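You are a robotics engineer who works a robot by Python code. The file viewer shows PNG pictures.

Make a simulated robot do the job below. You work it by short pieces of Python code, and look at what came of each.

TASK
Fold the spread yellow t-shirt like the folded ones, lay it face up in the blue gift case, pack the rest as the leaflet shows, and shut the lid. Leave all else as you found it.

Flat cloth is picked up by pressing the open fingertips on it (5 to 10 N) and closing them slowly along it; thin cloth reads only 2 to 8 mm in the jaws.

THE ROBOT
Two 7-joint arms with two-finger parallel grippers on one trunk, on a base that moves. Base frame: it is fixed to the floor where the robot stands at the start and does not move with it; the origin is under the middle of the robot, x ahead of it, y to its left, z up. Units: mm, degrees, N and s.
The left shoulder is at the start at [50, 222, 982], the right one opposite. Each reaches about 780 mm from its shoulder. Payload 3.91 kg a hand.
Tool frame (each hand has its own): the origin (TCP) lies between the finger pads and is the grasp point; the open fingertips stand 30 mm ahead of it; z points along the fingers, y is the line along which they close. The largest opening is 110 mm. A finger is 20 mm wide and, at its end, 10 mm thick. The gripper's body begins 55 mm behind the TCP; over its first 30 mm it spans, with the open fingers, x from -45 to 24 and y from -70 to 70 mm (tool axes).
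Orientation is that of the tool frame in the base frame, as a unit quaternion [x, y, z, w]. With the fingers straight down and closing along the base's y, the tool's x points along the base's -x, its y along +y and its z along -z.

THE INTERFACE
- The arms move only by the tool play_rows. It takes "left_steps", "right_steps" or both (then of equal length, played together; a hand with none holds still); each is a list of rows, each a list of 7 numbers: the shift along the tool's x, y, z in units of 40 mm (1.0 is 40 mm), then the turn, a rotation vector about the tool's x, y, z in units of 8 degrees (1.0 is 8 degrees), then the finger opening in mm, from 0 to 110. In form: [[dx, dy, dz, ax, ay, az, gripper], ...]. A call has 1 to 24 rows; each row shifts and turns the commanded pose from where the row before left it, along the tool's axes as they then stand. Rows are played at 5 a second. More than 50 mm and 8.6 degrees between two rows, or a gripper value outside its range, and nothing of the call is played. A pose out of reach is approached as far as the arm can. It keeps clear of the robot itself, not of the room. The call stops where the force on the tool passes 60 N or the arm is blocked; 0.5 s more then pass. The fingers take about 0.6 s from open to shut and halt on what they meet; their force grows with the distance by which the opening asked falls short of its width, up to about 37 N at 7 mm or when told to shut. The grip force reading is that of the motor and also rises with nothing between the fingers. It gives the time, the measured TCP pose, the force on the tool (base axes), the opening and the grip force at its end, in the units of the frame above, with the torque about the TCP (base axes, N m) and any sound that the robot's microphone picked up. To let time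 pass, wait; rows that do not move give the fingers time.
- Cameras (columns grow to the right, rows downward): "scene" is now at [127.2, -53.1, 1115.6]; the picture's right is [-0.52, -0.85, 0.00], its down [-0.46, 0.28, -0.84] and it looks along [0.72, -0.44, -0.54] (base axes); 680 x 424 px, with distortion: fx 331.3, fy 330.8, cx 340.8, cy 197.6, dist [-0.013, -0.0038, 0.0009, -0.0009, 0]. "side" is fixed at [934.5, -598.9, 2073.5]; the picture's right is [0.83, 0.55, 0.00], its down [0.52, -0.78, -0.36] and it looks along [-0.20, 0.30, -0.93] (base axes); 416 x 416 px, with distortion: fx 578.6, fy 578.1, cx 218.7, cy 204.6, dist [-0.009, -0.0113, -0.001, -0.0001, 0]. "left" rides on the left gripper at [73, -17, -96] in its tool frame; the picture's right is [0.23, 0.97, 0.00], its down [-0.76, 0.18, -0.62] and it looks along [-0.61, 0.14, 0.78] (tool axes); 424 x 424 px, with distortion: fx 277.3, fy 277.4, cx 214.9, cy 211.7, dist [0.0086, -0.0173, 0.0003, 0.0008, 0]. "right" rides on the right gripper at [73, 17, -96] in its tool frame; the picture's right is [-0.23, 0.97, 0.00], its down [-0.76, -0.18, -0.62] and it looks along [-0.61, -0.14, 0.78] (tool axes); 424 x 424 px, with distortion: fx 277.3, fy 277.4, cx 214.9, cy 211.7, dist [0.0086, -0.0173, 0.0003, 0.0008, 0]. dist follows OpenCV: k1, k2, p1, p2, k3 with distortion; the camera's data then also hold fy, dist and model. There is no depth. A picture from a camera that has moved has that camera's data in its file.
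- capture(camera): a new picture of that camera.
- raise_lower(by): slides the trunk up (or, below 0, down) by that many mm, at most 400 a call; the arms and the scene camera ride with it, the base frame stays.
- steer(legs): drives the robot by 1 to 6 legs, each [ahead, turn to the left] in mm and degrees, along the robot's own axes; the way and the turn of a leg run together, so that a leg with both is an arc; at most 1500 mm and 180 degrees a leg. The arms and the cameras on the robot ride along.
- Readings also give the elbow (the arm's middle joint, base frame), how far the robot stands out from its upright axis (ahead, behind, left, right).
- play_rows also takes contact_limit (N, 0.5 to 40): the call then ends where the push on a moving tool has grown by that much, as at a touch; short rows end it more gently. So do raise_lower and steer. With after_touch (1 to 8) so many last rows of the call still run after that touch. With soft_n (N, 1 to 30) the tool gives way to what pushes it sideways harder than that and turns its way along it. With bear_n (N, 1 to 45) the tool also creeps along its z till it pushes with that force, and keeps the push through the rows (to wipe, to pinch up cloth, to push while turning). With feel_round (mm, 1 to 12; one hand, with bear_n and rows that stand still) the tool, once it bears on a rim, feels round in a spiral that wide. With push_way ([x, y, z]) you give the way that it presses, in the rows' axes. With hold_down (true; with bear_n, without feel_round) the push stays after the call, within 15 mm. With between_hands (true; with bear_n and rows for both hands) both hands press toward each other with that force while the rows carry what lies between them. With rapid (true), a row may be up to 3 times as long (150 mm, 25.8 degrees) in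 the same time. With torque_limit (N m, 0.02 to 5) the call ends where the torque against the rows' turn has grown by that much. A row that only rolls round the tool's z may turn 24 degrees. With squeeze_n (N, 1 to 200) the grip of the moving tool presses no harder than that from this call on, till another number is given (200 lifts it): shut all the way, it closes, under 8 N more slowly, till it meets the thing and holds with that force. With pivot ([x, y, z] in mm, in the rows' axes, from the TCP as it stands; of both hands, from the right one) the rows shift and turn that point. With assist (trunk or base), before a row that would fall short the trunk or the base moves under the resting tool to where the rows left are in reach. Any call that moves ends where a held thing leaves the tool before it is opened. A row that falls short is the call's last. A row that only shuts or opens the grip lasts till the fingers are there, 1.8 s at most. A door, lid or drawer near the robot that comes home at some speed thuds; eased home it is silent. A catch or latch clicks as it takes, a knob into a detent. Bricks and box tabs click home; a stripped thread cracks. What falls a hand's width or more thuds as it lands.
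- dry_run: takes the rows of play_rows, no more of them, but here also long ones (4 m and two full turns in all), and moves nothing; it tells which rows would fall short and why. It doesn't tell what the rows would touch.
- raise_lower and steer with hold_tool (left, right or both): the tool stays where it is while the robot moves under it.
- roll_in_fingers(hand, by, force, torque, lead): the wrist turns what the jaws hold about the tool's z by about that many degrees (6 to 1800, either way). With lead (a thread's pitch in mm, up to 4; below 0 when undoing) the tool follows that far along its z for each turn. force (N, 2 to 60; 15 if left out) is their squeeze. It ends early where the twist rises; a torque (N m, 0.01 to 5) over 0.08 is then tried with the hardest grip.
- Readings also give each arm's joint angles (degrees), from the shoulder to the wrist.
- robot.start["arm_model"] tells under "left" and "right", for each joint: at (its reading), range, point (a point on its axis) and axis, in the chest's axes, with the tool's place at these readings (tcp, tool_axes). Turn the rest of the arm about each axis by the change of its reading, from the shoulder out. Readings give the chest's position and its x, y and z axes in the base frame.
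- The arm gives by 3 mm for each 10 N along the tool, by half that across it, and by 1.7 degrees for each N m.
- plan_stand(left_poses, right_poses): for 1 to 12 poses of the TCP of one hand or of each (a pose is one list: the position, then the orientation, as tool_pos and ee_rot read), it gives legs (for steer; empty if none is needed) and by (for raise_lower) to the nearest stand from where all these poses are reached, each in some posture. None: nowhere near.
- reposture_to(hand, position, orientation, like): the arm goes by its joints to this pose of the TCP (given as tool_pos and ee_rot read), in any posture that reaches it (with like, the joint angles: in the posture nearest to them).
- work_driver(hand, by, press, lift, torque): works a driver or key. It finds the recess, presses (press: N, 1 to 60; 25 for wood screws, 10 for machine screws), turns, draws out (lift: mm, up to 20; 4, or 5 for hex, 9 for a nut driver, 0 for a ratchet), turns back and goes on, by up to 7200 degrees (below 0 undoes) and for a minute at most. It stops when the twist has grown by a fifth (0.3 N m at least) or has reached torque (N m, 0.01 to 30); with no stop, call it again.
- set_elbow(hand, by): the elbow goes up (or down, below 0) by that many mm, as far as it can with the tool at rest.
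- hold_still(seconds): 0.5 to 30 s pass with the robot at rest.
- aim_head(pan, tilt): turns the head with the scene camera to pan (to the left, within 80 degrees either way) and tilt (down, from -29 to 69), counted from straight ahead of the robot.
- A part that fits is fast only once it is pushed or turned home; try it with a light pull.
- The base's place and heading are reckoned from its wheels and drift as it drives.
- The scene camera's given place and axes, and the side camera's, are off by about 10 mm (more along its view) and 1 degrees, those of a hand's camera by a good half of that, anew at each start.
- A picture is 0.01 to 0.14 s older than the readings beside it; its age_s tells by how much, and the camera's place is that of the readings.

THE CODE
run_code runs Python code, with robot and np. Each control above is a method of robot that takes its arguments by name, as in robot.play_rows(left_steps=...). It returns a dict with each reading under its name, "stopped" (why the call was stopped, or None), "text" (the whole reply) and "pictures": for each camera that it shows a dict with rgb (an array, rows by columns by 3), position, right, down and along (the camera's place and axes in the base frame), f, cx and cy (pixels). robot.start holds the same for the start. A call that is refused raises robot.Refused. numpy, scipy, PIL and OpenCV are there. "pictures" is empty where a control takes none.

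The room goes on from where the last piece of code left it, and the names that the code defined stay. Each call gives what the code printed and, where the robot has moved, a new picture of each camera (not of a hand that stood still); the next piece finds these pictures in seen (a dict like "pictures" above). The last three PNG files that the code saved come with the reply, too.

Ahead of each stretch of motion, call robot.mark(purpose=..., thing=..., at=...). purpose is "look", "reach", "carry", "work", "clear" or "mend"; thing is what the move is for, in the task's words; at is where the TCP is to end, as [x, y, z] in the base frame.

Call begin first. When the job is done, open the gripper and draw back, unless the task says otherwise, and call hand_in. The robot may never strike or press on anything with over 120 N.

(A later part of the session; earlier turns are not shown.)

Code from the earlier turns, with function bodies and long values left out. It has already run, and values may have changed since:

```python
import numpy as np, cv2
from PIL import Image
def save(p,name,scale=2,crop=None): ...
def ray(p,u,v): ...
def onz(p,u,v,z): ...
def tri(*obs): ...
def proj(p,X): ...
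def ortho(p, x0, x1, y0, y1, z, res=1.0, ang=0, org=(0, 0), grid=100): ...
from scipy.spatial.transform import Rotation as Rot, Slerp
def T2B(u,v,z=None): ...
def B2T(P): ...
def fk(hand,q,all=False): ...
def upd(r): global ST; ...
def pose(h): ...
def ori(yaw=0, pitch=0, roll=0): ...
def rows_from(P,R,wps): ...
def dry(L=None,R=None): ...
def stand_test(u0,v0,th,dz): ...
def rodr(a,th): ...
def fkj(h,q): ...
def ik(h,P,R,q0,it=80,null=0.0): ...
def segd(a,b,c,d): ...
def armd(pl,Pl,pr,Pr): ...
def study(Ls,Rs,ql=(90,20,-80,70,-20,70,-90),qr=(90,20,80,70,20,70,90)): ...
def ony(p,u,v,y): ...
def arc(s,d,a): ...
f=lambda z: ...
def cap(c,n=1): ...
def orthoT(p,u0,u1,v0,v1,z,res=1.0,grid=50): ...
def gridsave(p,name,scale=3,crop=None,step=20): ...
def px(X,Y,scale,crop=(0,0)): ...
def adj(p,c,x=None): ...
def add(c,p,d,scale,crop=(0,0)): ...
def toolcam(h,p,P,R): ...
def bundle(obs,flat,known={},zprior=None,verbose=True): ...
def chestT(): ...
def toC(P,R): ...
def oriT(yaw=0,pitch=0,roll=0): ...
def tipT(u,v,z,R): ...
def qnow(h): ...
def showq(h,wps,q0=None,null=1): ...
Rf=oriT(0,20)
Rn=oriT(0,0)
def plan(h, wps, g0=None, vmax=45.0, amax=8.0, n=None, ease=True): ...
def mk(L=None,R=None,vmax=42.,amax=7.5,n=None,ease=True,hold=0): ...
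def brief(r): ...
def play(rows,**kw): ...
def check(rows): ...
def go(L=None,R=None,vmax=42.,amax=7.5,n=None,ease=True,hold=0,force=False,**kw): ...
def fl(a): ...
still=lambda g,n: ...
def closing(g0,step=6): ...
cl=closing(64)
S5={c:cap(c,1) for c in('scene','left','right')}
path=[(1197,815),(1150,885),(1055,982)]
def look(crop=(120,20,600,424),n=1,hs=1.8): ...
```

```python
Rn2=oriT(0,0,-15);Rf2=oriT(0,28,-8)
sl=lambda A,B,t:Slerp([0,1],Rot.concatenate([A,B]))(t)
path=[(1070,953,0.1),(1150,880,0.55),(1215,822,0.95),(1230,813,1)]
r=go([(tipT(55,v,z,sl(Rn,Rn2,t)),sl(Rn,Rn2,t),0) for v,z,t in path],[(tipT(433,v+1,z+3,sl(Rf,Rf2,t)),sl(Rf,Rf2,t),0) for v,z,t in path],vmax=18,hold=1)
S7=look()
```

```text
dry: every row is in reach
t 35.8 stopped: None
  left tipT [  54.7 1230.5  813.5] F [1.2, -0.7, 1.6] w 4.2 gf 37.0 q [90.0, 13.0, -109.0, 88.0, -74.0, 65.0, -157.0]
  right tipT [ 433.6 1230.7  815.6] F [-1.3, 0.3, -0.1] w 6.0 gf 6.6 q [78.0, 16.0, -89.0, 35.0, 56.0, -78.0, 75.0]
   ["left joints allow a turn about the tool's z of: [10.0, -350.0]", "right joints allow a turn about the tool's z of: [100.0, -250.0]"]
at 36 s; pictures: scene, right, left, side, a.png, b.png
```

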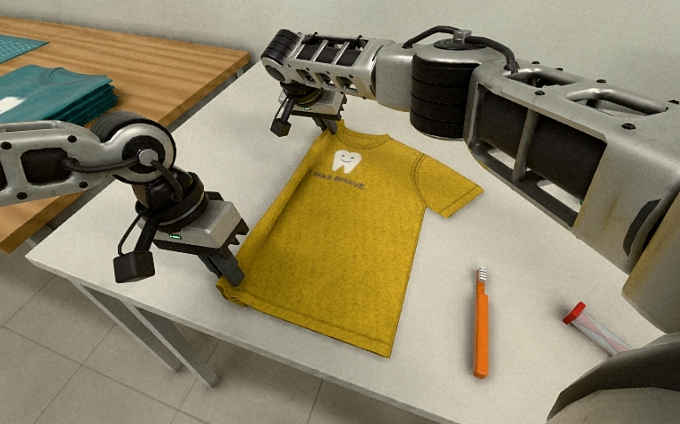

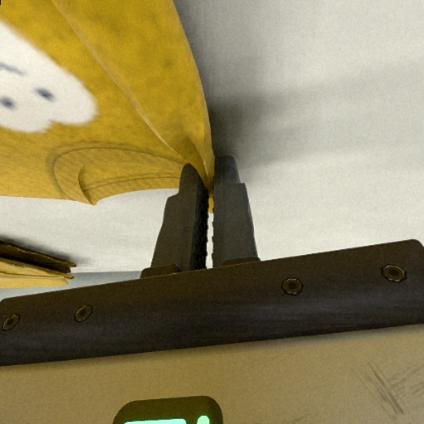

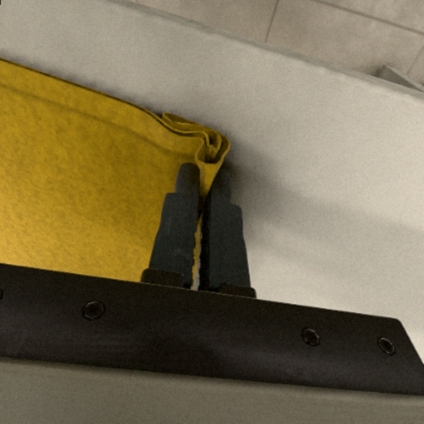

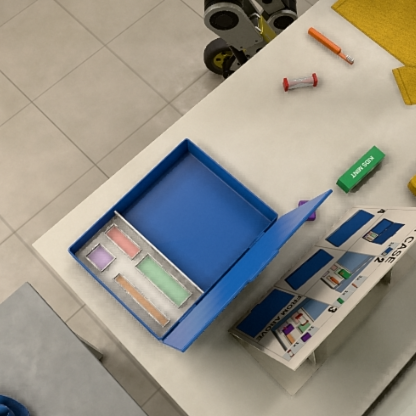

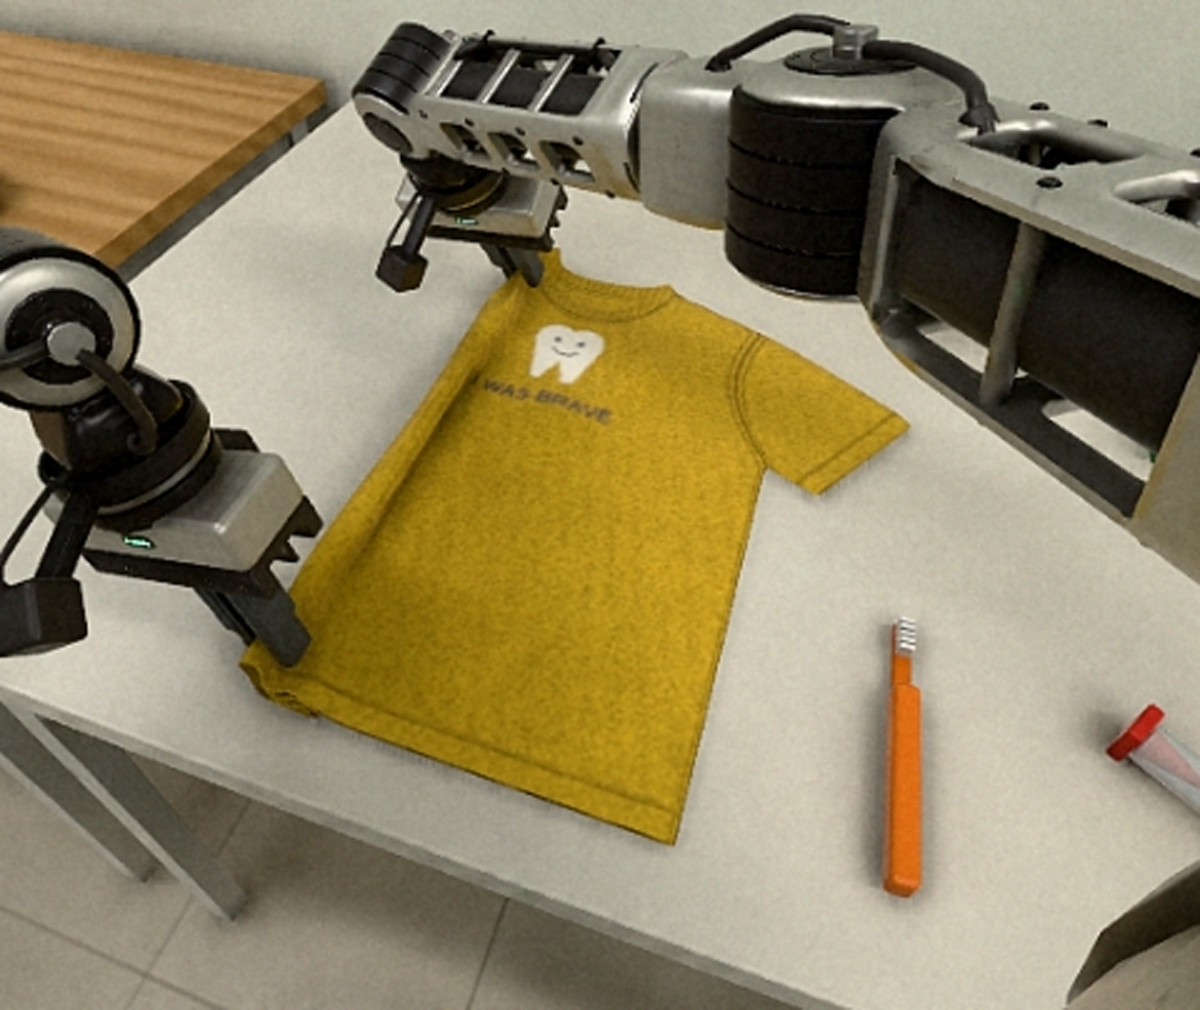

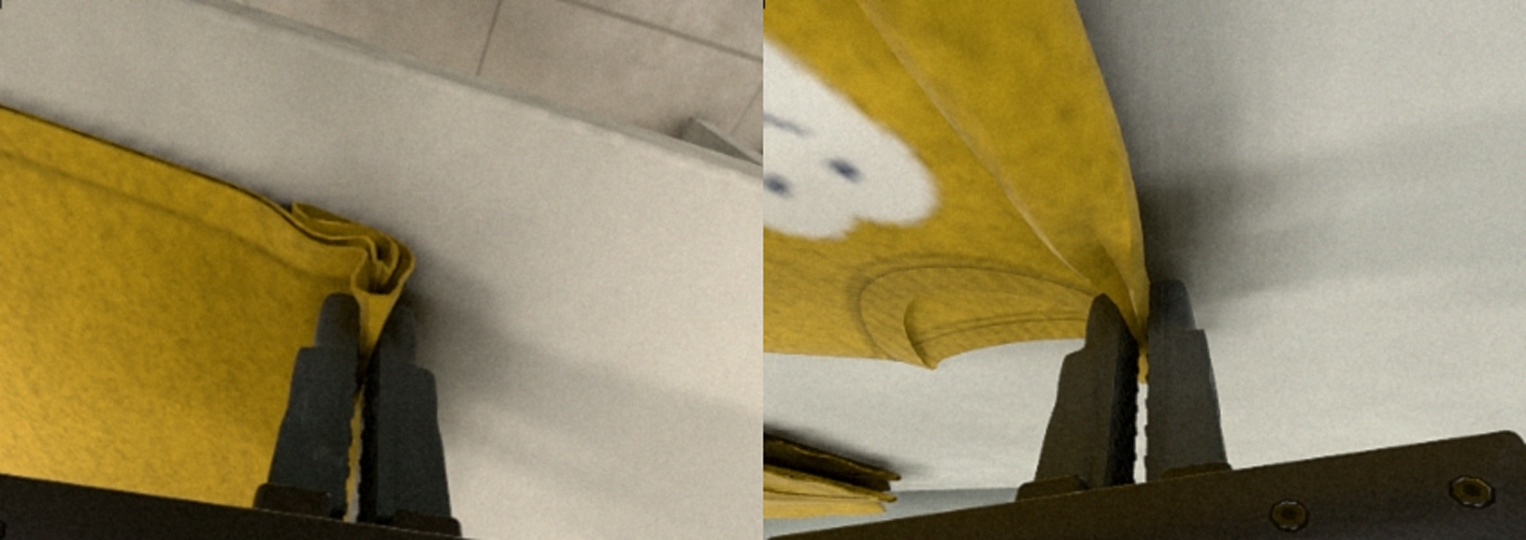

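```python
p=adj(S7['scene'],'scene')
for n,q in dict(hemR=(678,845),pitR=(765,468),neckR=(669,286),slRt=(910,424)).items(): print(n,B2T(onz(p,*px(*q,2.5,(120,20)),801.5)))
robot.mark(purpose="clear", thing="spread yellow t-shirt, left fold", at=fl(tipT(433,1225,870,Rf)))
r=go([(tipT(55,1231,816,Rn2),Rn2,22),(tipT(55,1236,826,Rn2),Rn2,56)],[(tipT(433,1232,819,Rf2),Rf2,22),(tipT(433,1236,829,Rf2),Rf2,56)],n=4)
robot.mark(purpose="reach", thing="spread yellow t-shirt, right fold line", at=fl(tipT(430,1083,803,Rf)))
Rf=oriT(0,15)
r=go([(tipT(55,1230,865,Rn2),Rn2,64),(tipT(55,1150,875,Rn),Rn,64),(tipT(55,1083,845,Rn),Rn,64)],[(tipT(425,1228,868,Rf2),Rf2,64),(tipT(428,1150,878,Rf),Rf,64),(tipT(430,1083,848,Rf),Rf,64)],vmax=32,hold=1)
S8=look(n=2)
Image.fromarray(orthoT(adj(S8['scene'],'scene'),-20,520,860,1340,803,0.6)).save('c.png')
```

```text
hemR [  30.4 1005.4  801.5]
pitR [ 290.1 1005.4  801.5]
neckR [ 476.8 1117.7  801.5]
slRt [369.1 912.8 801.5]
dry: every row is in reach
t 37.0 stopped: None
  left tipT [  54.3 1235.6  826. ] F [1.8, 1.5, 1.6] w 55.8 gf 0.2 q [91.0, 14.0, -108.0, 88.0, -73.0, 67.0, -159.0]
  right tipT [ 433.  1235.9  829.3] F [-0.4, 0.4, -1.4] w 56.1 gf 0.0 q [79.0, 15.0, -89.0, 36.0, 56.0, -79.0, 74.0]
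   ["left joints allow a turn about the tool's z of: [10.0, -360.0]", "right joints allow a turn about the tool's z of: [100.0, -250.0]"]
dry: every row is in reach
t 39.3 stopped: None
  left tipT [  55.6 1083.8  844.4] F [0.6, 0.6, 0.6] w 63.9 gf 0.1 q [101.0, -13.0, -109.0, 95.0, -81.0, 68.0, -123.0]
  right tipT [ 430.1 1082.5  847.7] F [-0.2, 0.4, 0.8] w 64.2 gf 0.0 q [77.0, 54.0, -81.0, 78.0, 69.0, -81.0, 71.0]
   ["left joints allow a turn about the tool's z of: [50.0, -200.0]", "right joints allow a turn about the tool's z of: [100.0, -240.0]"]
at 39 s; pictures: scene, right, left, side, a.png, b.png, c.png
```

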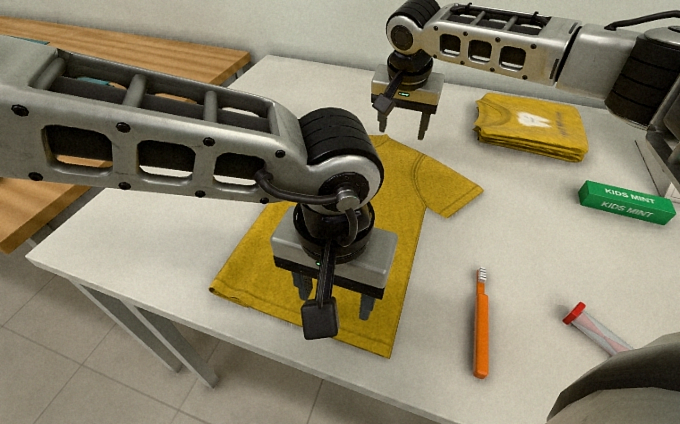

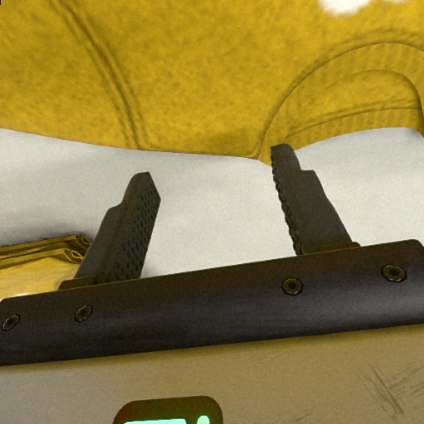

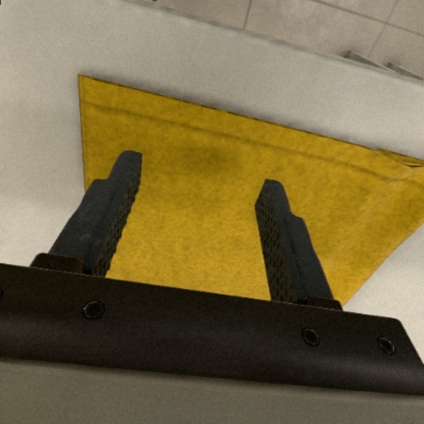

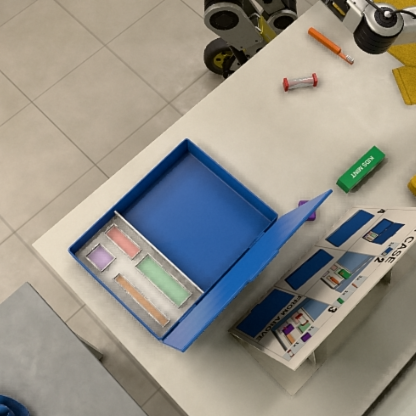

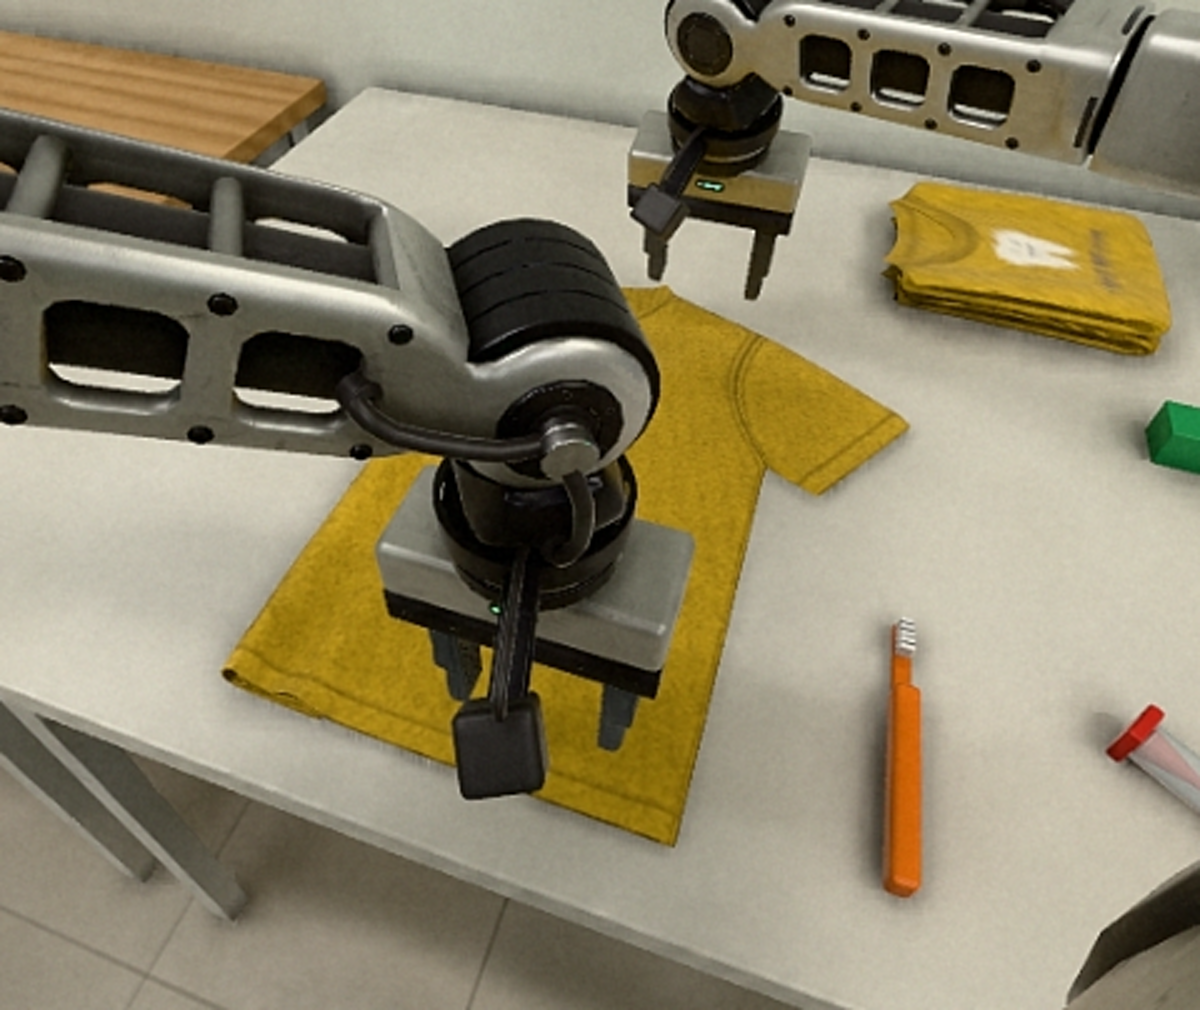

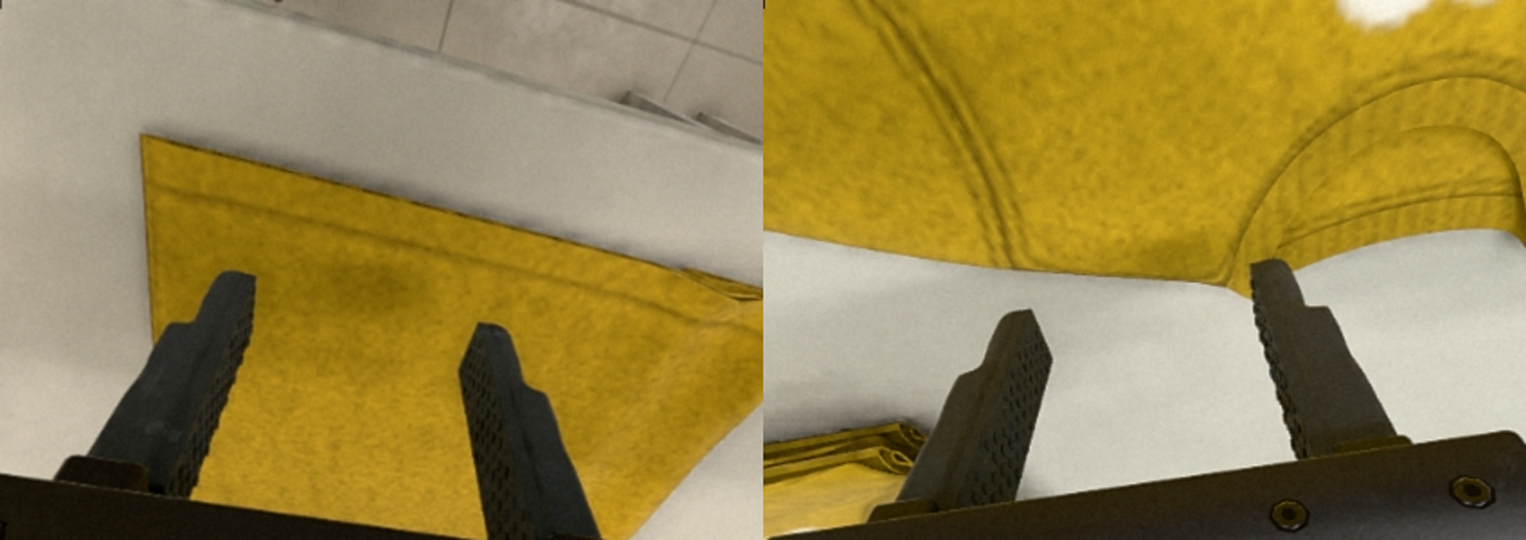

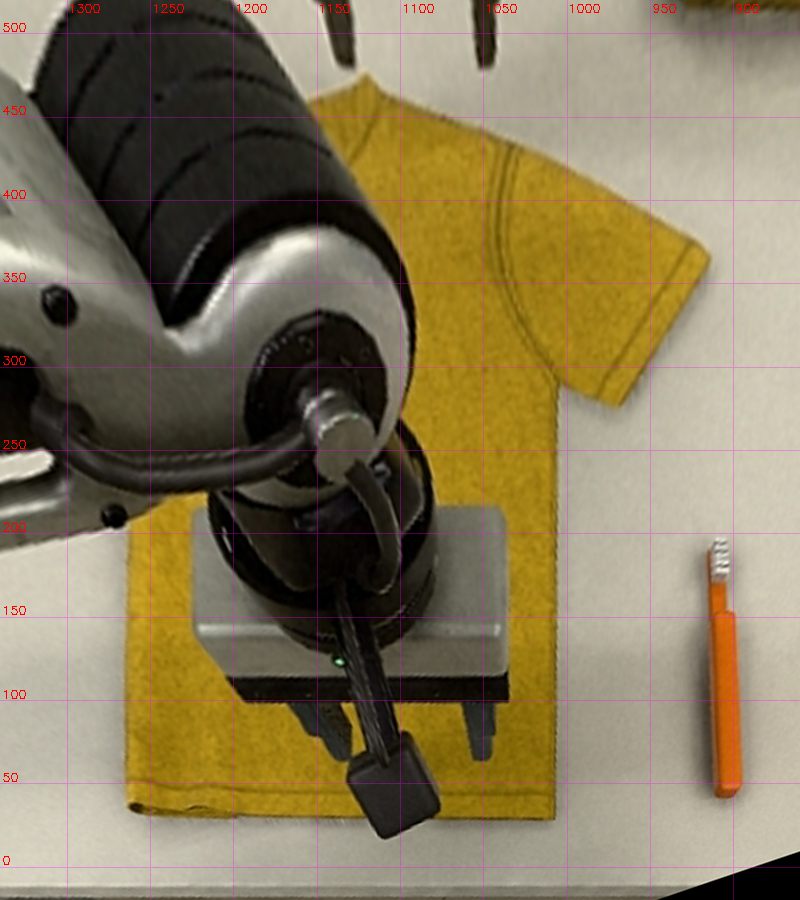

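```python
Rf=oriT(0,20)
go([(tipT(55,1083,805,Rn),Rn,64)],[(tipT(429,1083,809,Rf),Rf,64)],n=4)
robot.mark(purpose="work", thing="spread yellow t-shirt, pinch the right fold line", at=fl(tipT(430,1112,806,Rf)))
def closing_side(g0,sign,pre=3):
    rows=still(g0,pre);g=g0
    while g-3.2>12.5:
        g-=3.2;rows.append([0,sign*1.6/40,0,0,0,0,float(g)])
    rows.append([0,sign*(g-5)/2/40,0,0,0,0,0.]);rows+=still(0,2);return rows
cl=closing_side(64,1);print(len(cl))
r=play(dict(left_steps=cl,right_steps=cl),bear_n=8)
S9=look()
```

```text
dry: every row is in reach
t 40.4 stopped: None
  left tipT [  54.3 1082.9  804.9] F [1.4, 1.1, 1.7] w 63.9 gf 0.0 q [97.0, -15.0, -114.0, 92.0, -83.0, 64.0, -123.0]
  right tipT [ 428.7 1083.6  809.7] F [1.6, -1.3, 0.3] w 64.2 gf 0.1 q [73.0, 54.0, -85.0, 80.0, 62.0, -75.0, 78.0]
   ["left joints allow a turn about the tool's z of: [50.0, -300.0]", "right joints allow a turn about the tool's z of: [100.0, -250.0]"]
22
t 45.1 stopped: None
  left tipT [  54.8 1110.8  802.4] F [1.5, -1.7, 7.9] w 6.3 gf 14.7 q [97.0, -11.0, -115.0, 93.0, -84.0, 63.0, -126.0]
  right tipT [ 431.9 1112.7  807. ] F [-0.3, -3.8, 10.3] w 5.1 gf 37.1 q [73.0, 48.0, -84.0, 74.0, 61.0, -75.0, 78.0]
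   ["left joints allow a turn about the tool's z of: [40.0, -270.0]", "right joints allow a turn about the tool's z of: [100.0, -250.0]"]
at 45 s; pictures: scene, right, left, side, a.png, b.png
```

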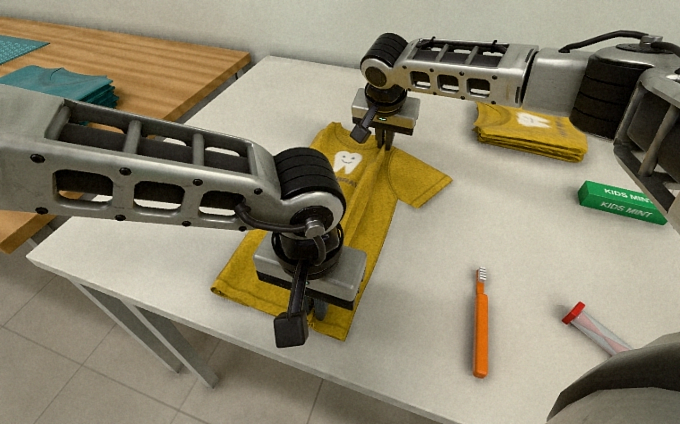

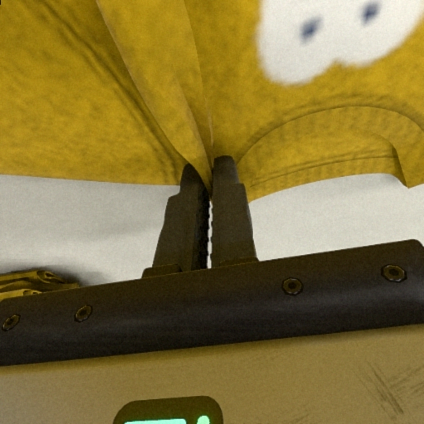

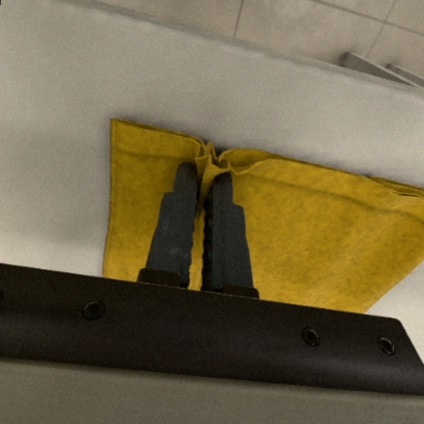

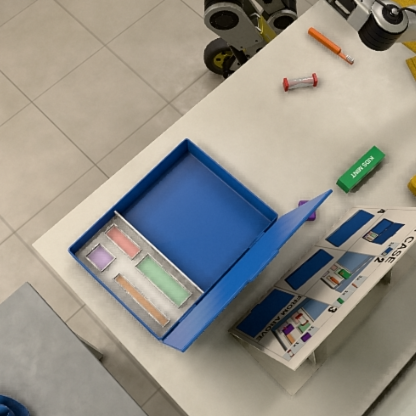

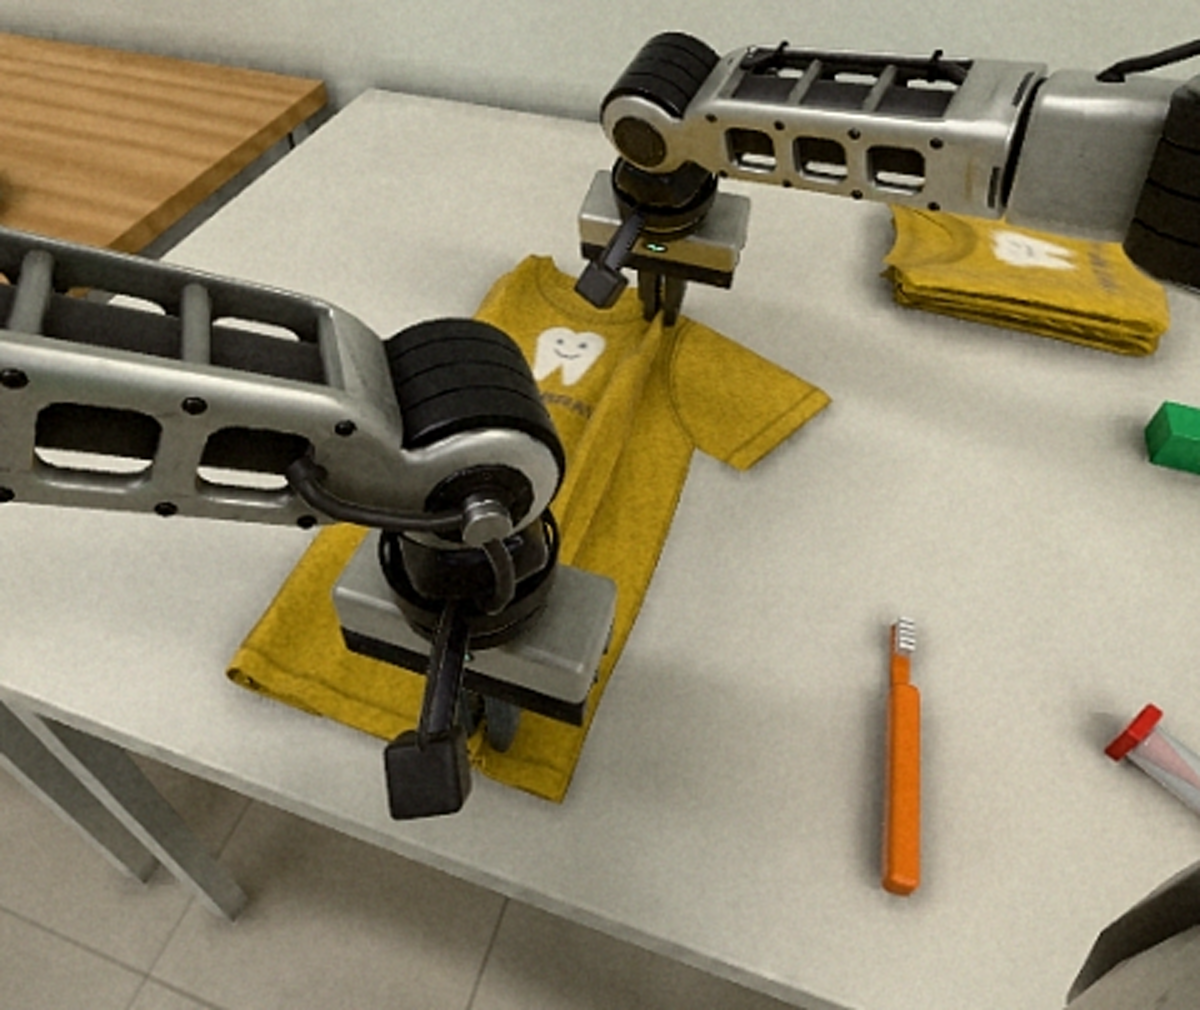

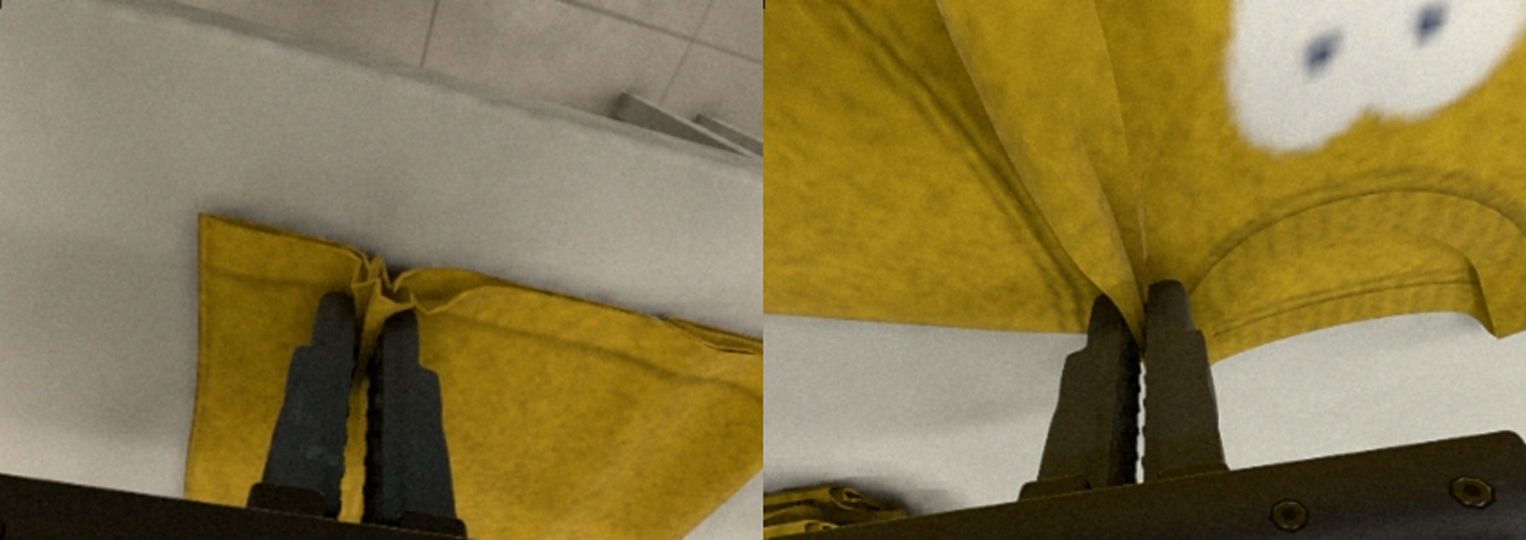

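```python
robot.mark(purpose="work", thing="spread yellow t-shirt, fold the right side under", at=fl(tipT(433,1245,980,Rf)))
Rf3=oriT(0,26)
path=[(1116,815,0),(1168,890,0.5),(1245,980,1)]
r=go([(tipT(53,v,z,Rn),Rn,0) for v,z,t in path],[(tipT(433,v+1,z+3,sl(Rf,Rf3,t)),sl(Rf,Rf3,t),0) for v,z,t in path],vmax=20,hold=2)
S10=look((60,0,540,404))
```

```text
dry: every row is in reach
t 48.7 stopped: None
  left tipT [  55.  1246.1  977.6] F [0.7, 1.6, 0.2] w 6.0 gf 14.5 q [112.0, 11.0, -102.0, 92.0, -68.0, 82.0, -150.0]
  right tipT [ 433.2 1247.3  976.7] F [0.4, 0.2, 0.8] w 5.1 gf 36.9 q [92.0, 22.0, -82.0, 46.0, 61.0, -89.0, 68.0]
   ["left joints allow a turn about the tool's z of: [20.0, -350.0]", "right joints allow a turn about the tool's z of: [110.0, -240.0]"]
at 49 s; pictures: scene, right, left, side, a.png, b.png
```

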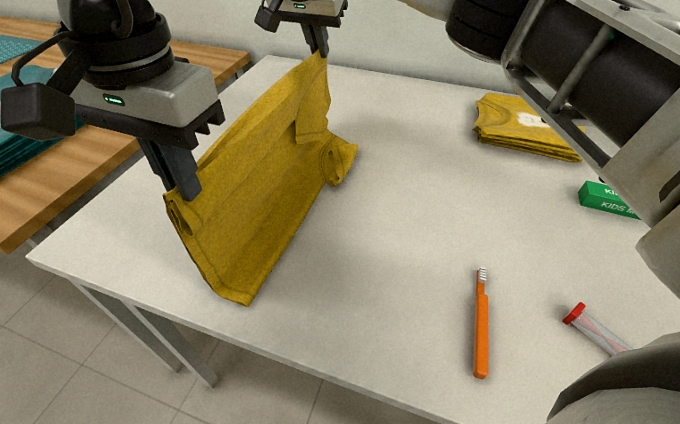

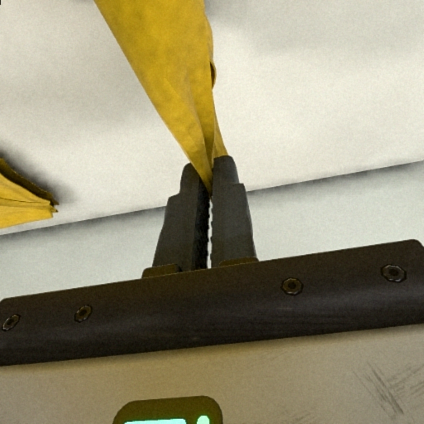

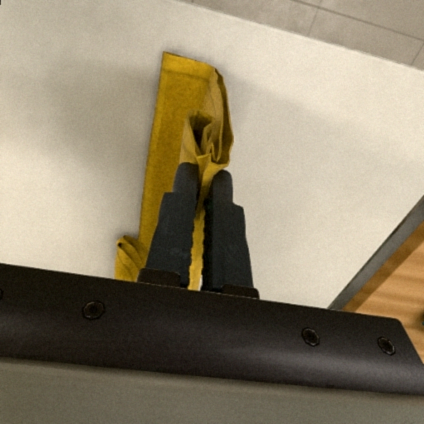

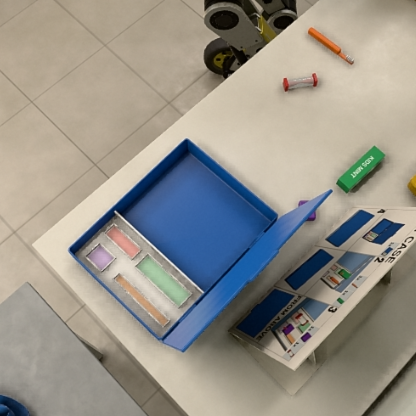

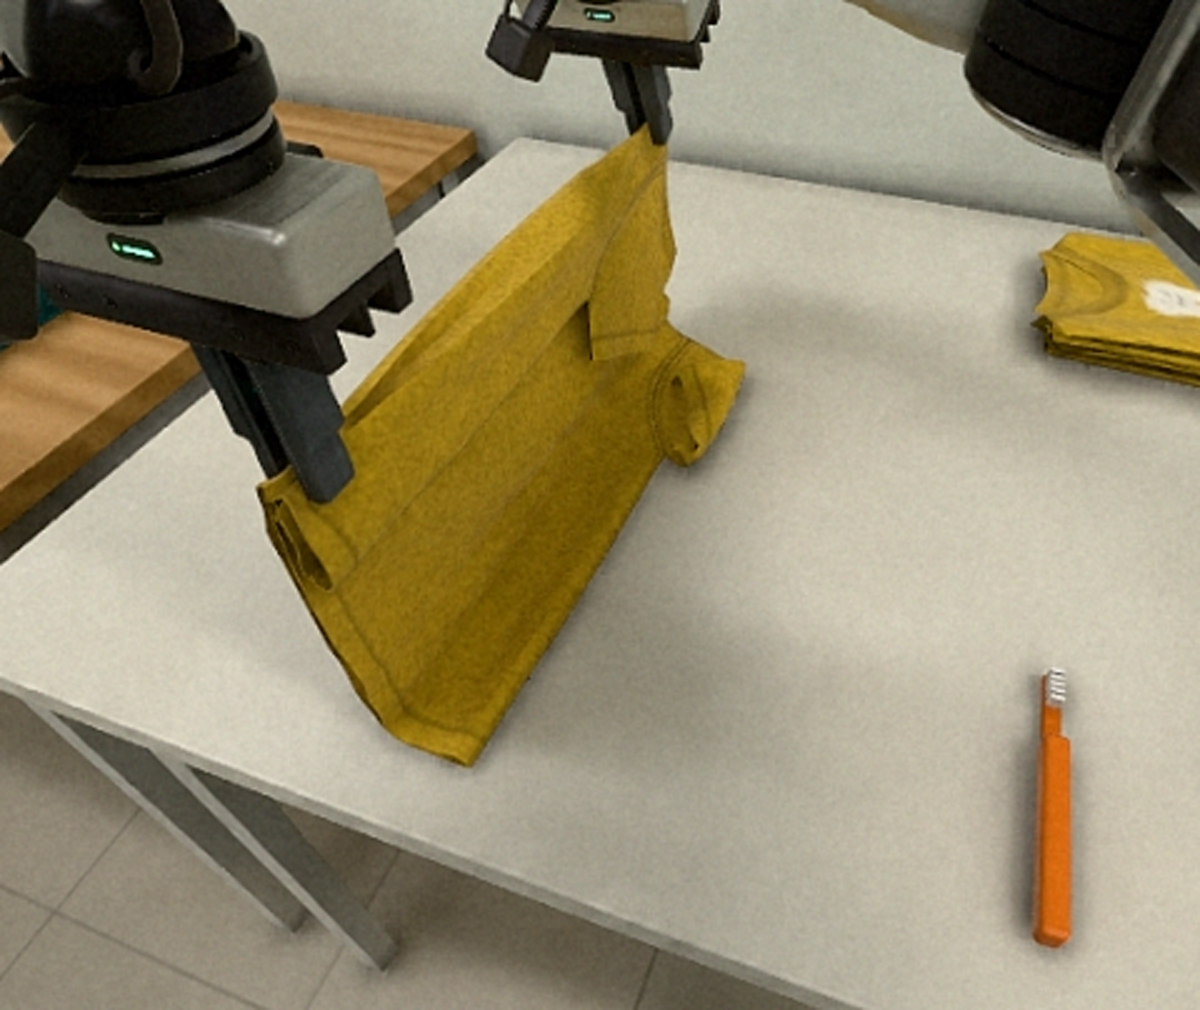

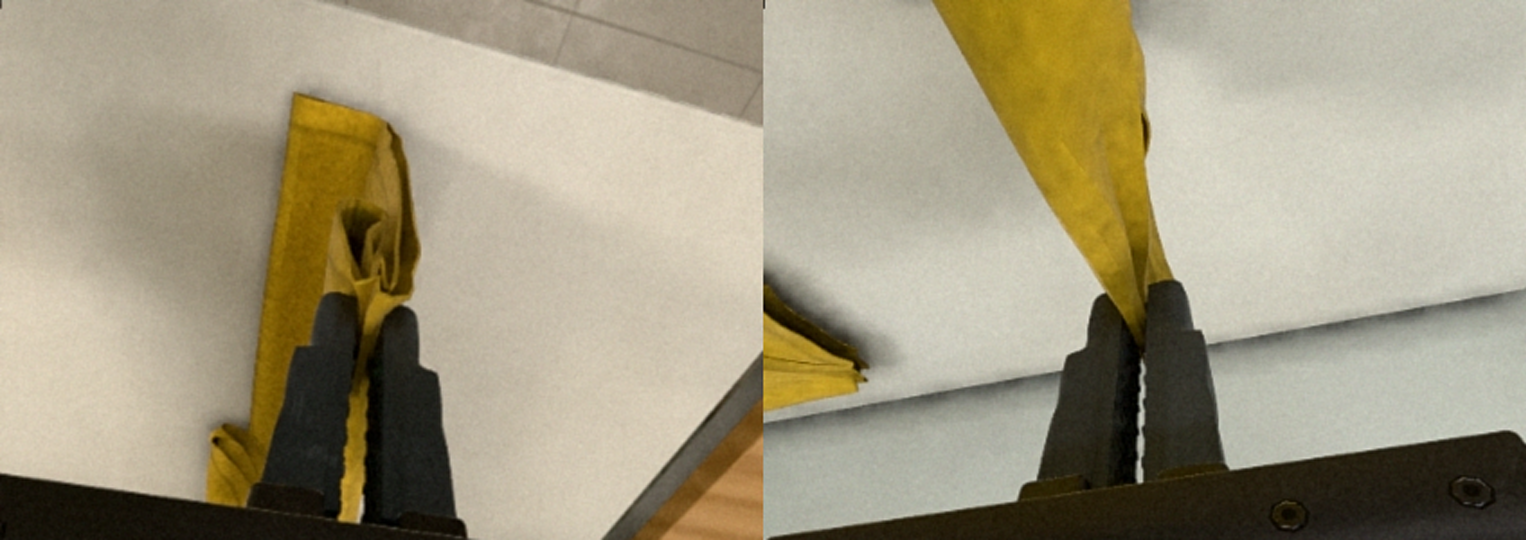

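```python
S10['scene']=cap('scene',5)
gridsave(S10['scene'],'a.png',8,(260,50,380,200),10)
p=adj(S10['scene'],'scene')
print('hem flap corner',B2T(onz(p,*px(472,766,2.5,(60,0)),802)),B2T(onz(adj(S10['left'],'left'),*px(295,93,1.8),802)))
print('pit',B2T(onz(p,*px(665,458,2.5,(60,0)),802)))
print('sleeve far',B2T(onz(p,*px(745,365,2.5,(60,0)),804)),'near',B2T(onz(p,*px(685,466,2.5,(60,0)),804)))
def onv(p,u,v,vv):
    o,d=ray(p,u,v);a=B2T(o);b=B2T(o+d);t=(vv-a[1])/(b[1]-a[1]);return B2T(o+d*t)
for vv in(1230,1245,1255): print(vv,'cuff near',onv(p,*px(594,360,2.5,(60,0)),vv),'pit',onv(p,*px(589,303,2.5,(60,0)),vv))
```

```text
hem flap corner [  31.8 1198.6  802. ] [  31.5 1199.2  802. ]
pit [ 288.5 1187.7  802. ]
sleeve far [ 413.1 1165.   804. ] near [ 283.5 1170.3  804. ]
1230 cuff near [ 274.6 1230.   889.3] pit [ 275.9 1230.   931.9]
1245 cuff near [ 302.9 1245.   865.8] pit [ 304.2 1245.   911.5]
1255 cuff near [ 321.7 1255.   850.2] pit [ 323.1 1255.   897.9]
at 50 s; pictures: a.png
```

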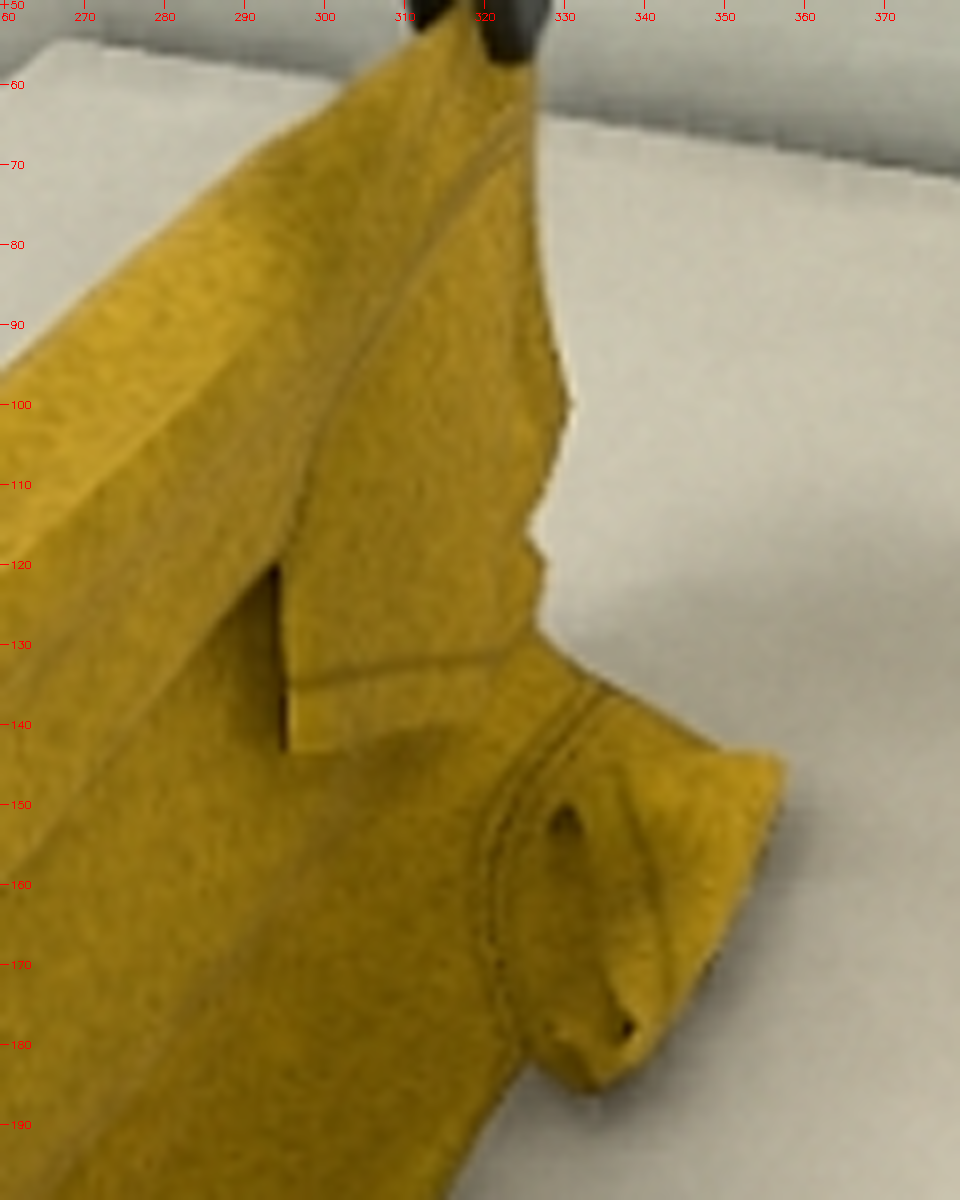

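```python
robot.mark(purpose="mend", thing="spread yellow t-shirt, doubled left sleeve", at=fl(tipT(433,1115,1112,Rf3)))
Rf4=oriT(0,32)
r=go([(tipT(54,1115,1110,Rn),Rn,0)],[(tipT(433,1116,1113,Rf4),Rf4,0)],vmax=22,hold=3)
if r: S11=look((60,0,540,404))
```

```text
dry: every row is in reach
t 52.4 stopped: None
  left tipT [  53.9 1114.9 1110.1] F [2.7, -0.3, 0.4] w 6.0 gf 14.0 q [127.0, -4.0, -88.0, 82.0, -54.0, 94.0, -138.0]
  right tipT [ 433.2 1115.1 1112.7] F [-0.7, 1.0, 1.2] w 5.1 gf 36.9 q [105.0, 46.0, -78.0, 77.0, 63.0, -105.0, 69.0]
   ["left joints allow a turn about the tool's z of: [40.0, -200.0]", "right joints allow a turn about the tool's z of: [110.0, -240.0]"]
at 53 s; pictures: scene, right, left, side, a.png, b.png
```

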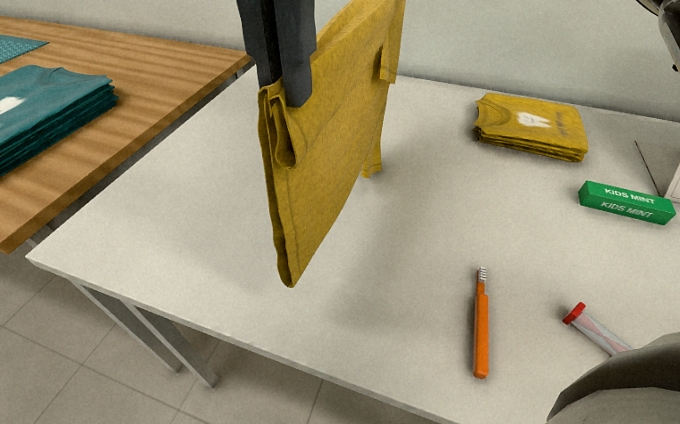

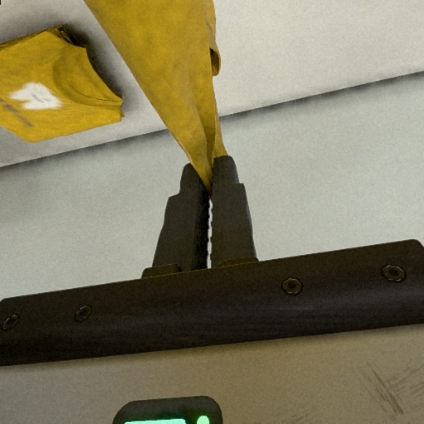

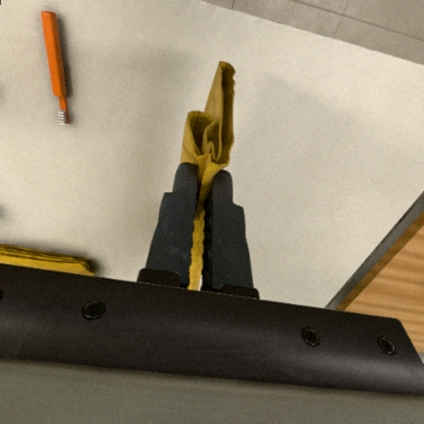

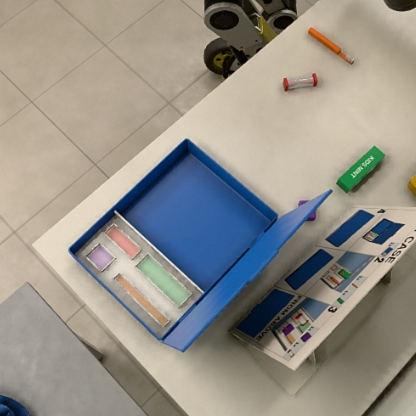

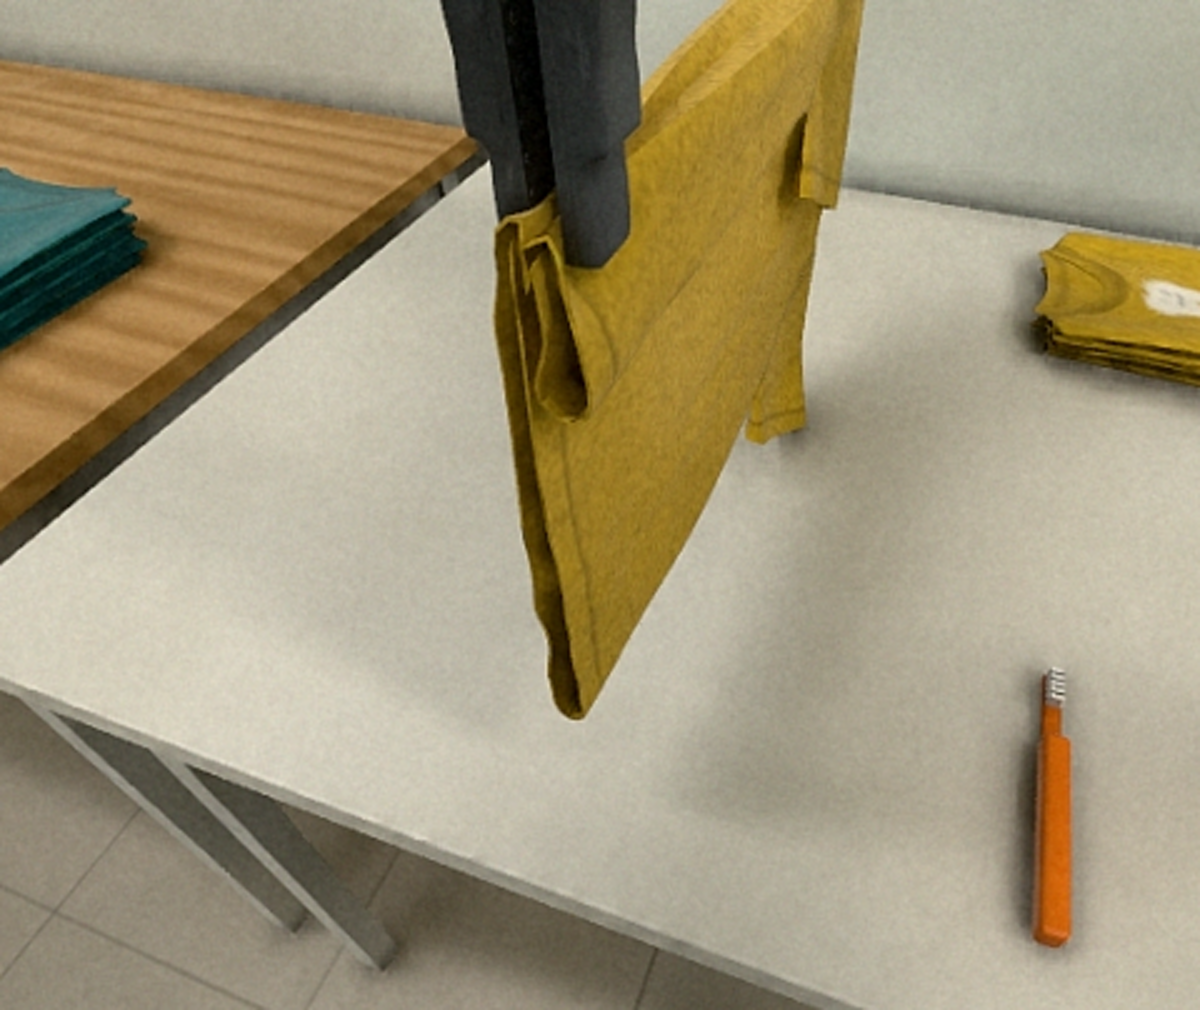

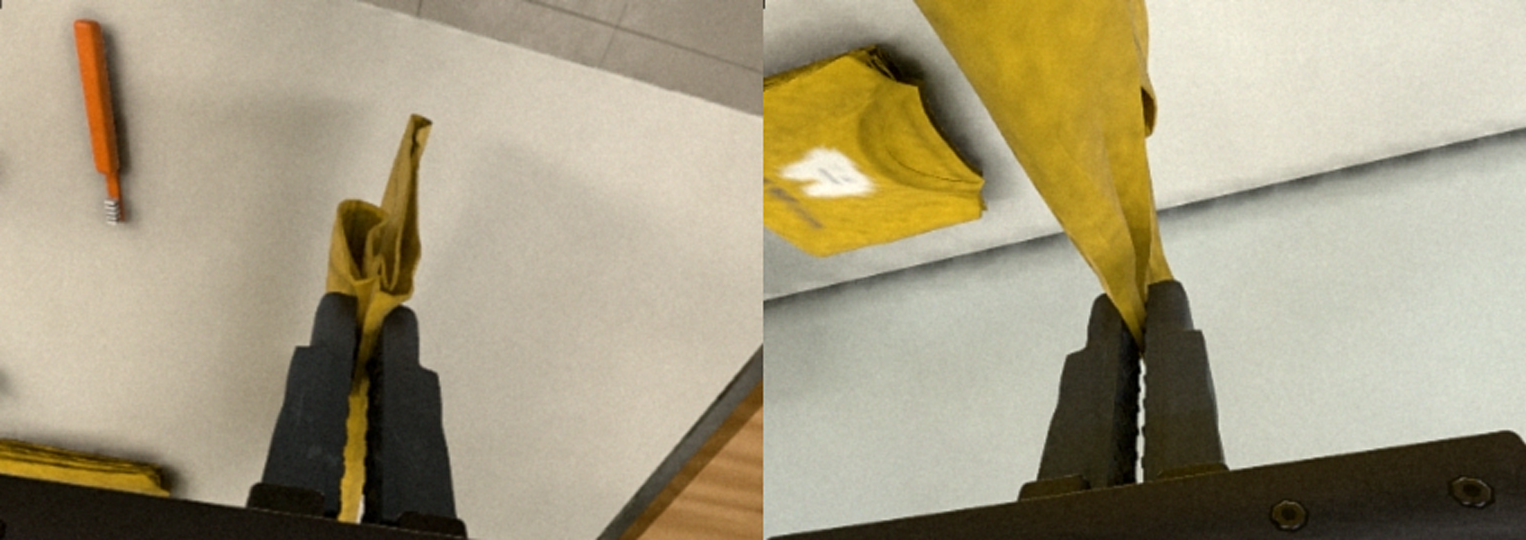

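```python
p=adj(S11['scene'],'scene');print('tip',B2T(onz(p,*px(805,428,2.5,(60,0)),802)))
path=[(1135,1098),(1195,1035),(1252,978)]
r=go([(tipT(54,v,z,Rn),Rn,0) for v,z in path],[(tipT(433,v+1,z+3,sl(Rf4,Rf3,i/2.5)),sl(Rf4,Rf3,i/2.5),0) for i,(v,z) in enumerate(path)],vmax=17,hold=2)
if r: S12=look((60,0,540,404),n=2)
```

```text
tip [ 355.2 1099.4  802. ]
dry: every row is in reach
t 57.3 stopped: None
  left tipT [  54.7 1252.5  978. ] F [1.2, 0.1, 1.5] w 6.0 gf 14.6 q [112.0, 12.0, -103.0, 91.0, -68.0, 82.0, -151.0]
  right tipT [ 433.6 1253.2  981.2] F [-1.1, 2.2, 2.0] w 5.1 gf 36.6 q [92.0, 22.0, -82.0, 46.0, 59.0, -88.0, 70.0]
   ["left joints allow a turn about the tool's z of: [20.0, -350.0]", "right joints allow a turn about the tool's z of: [110.0, -240.0]"]
at 58 s; pictures: scene, right, left, side, a.png, b.png
```

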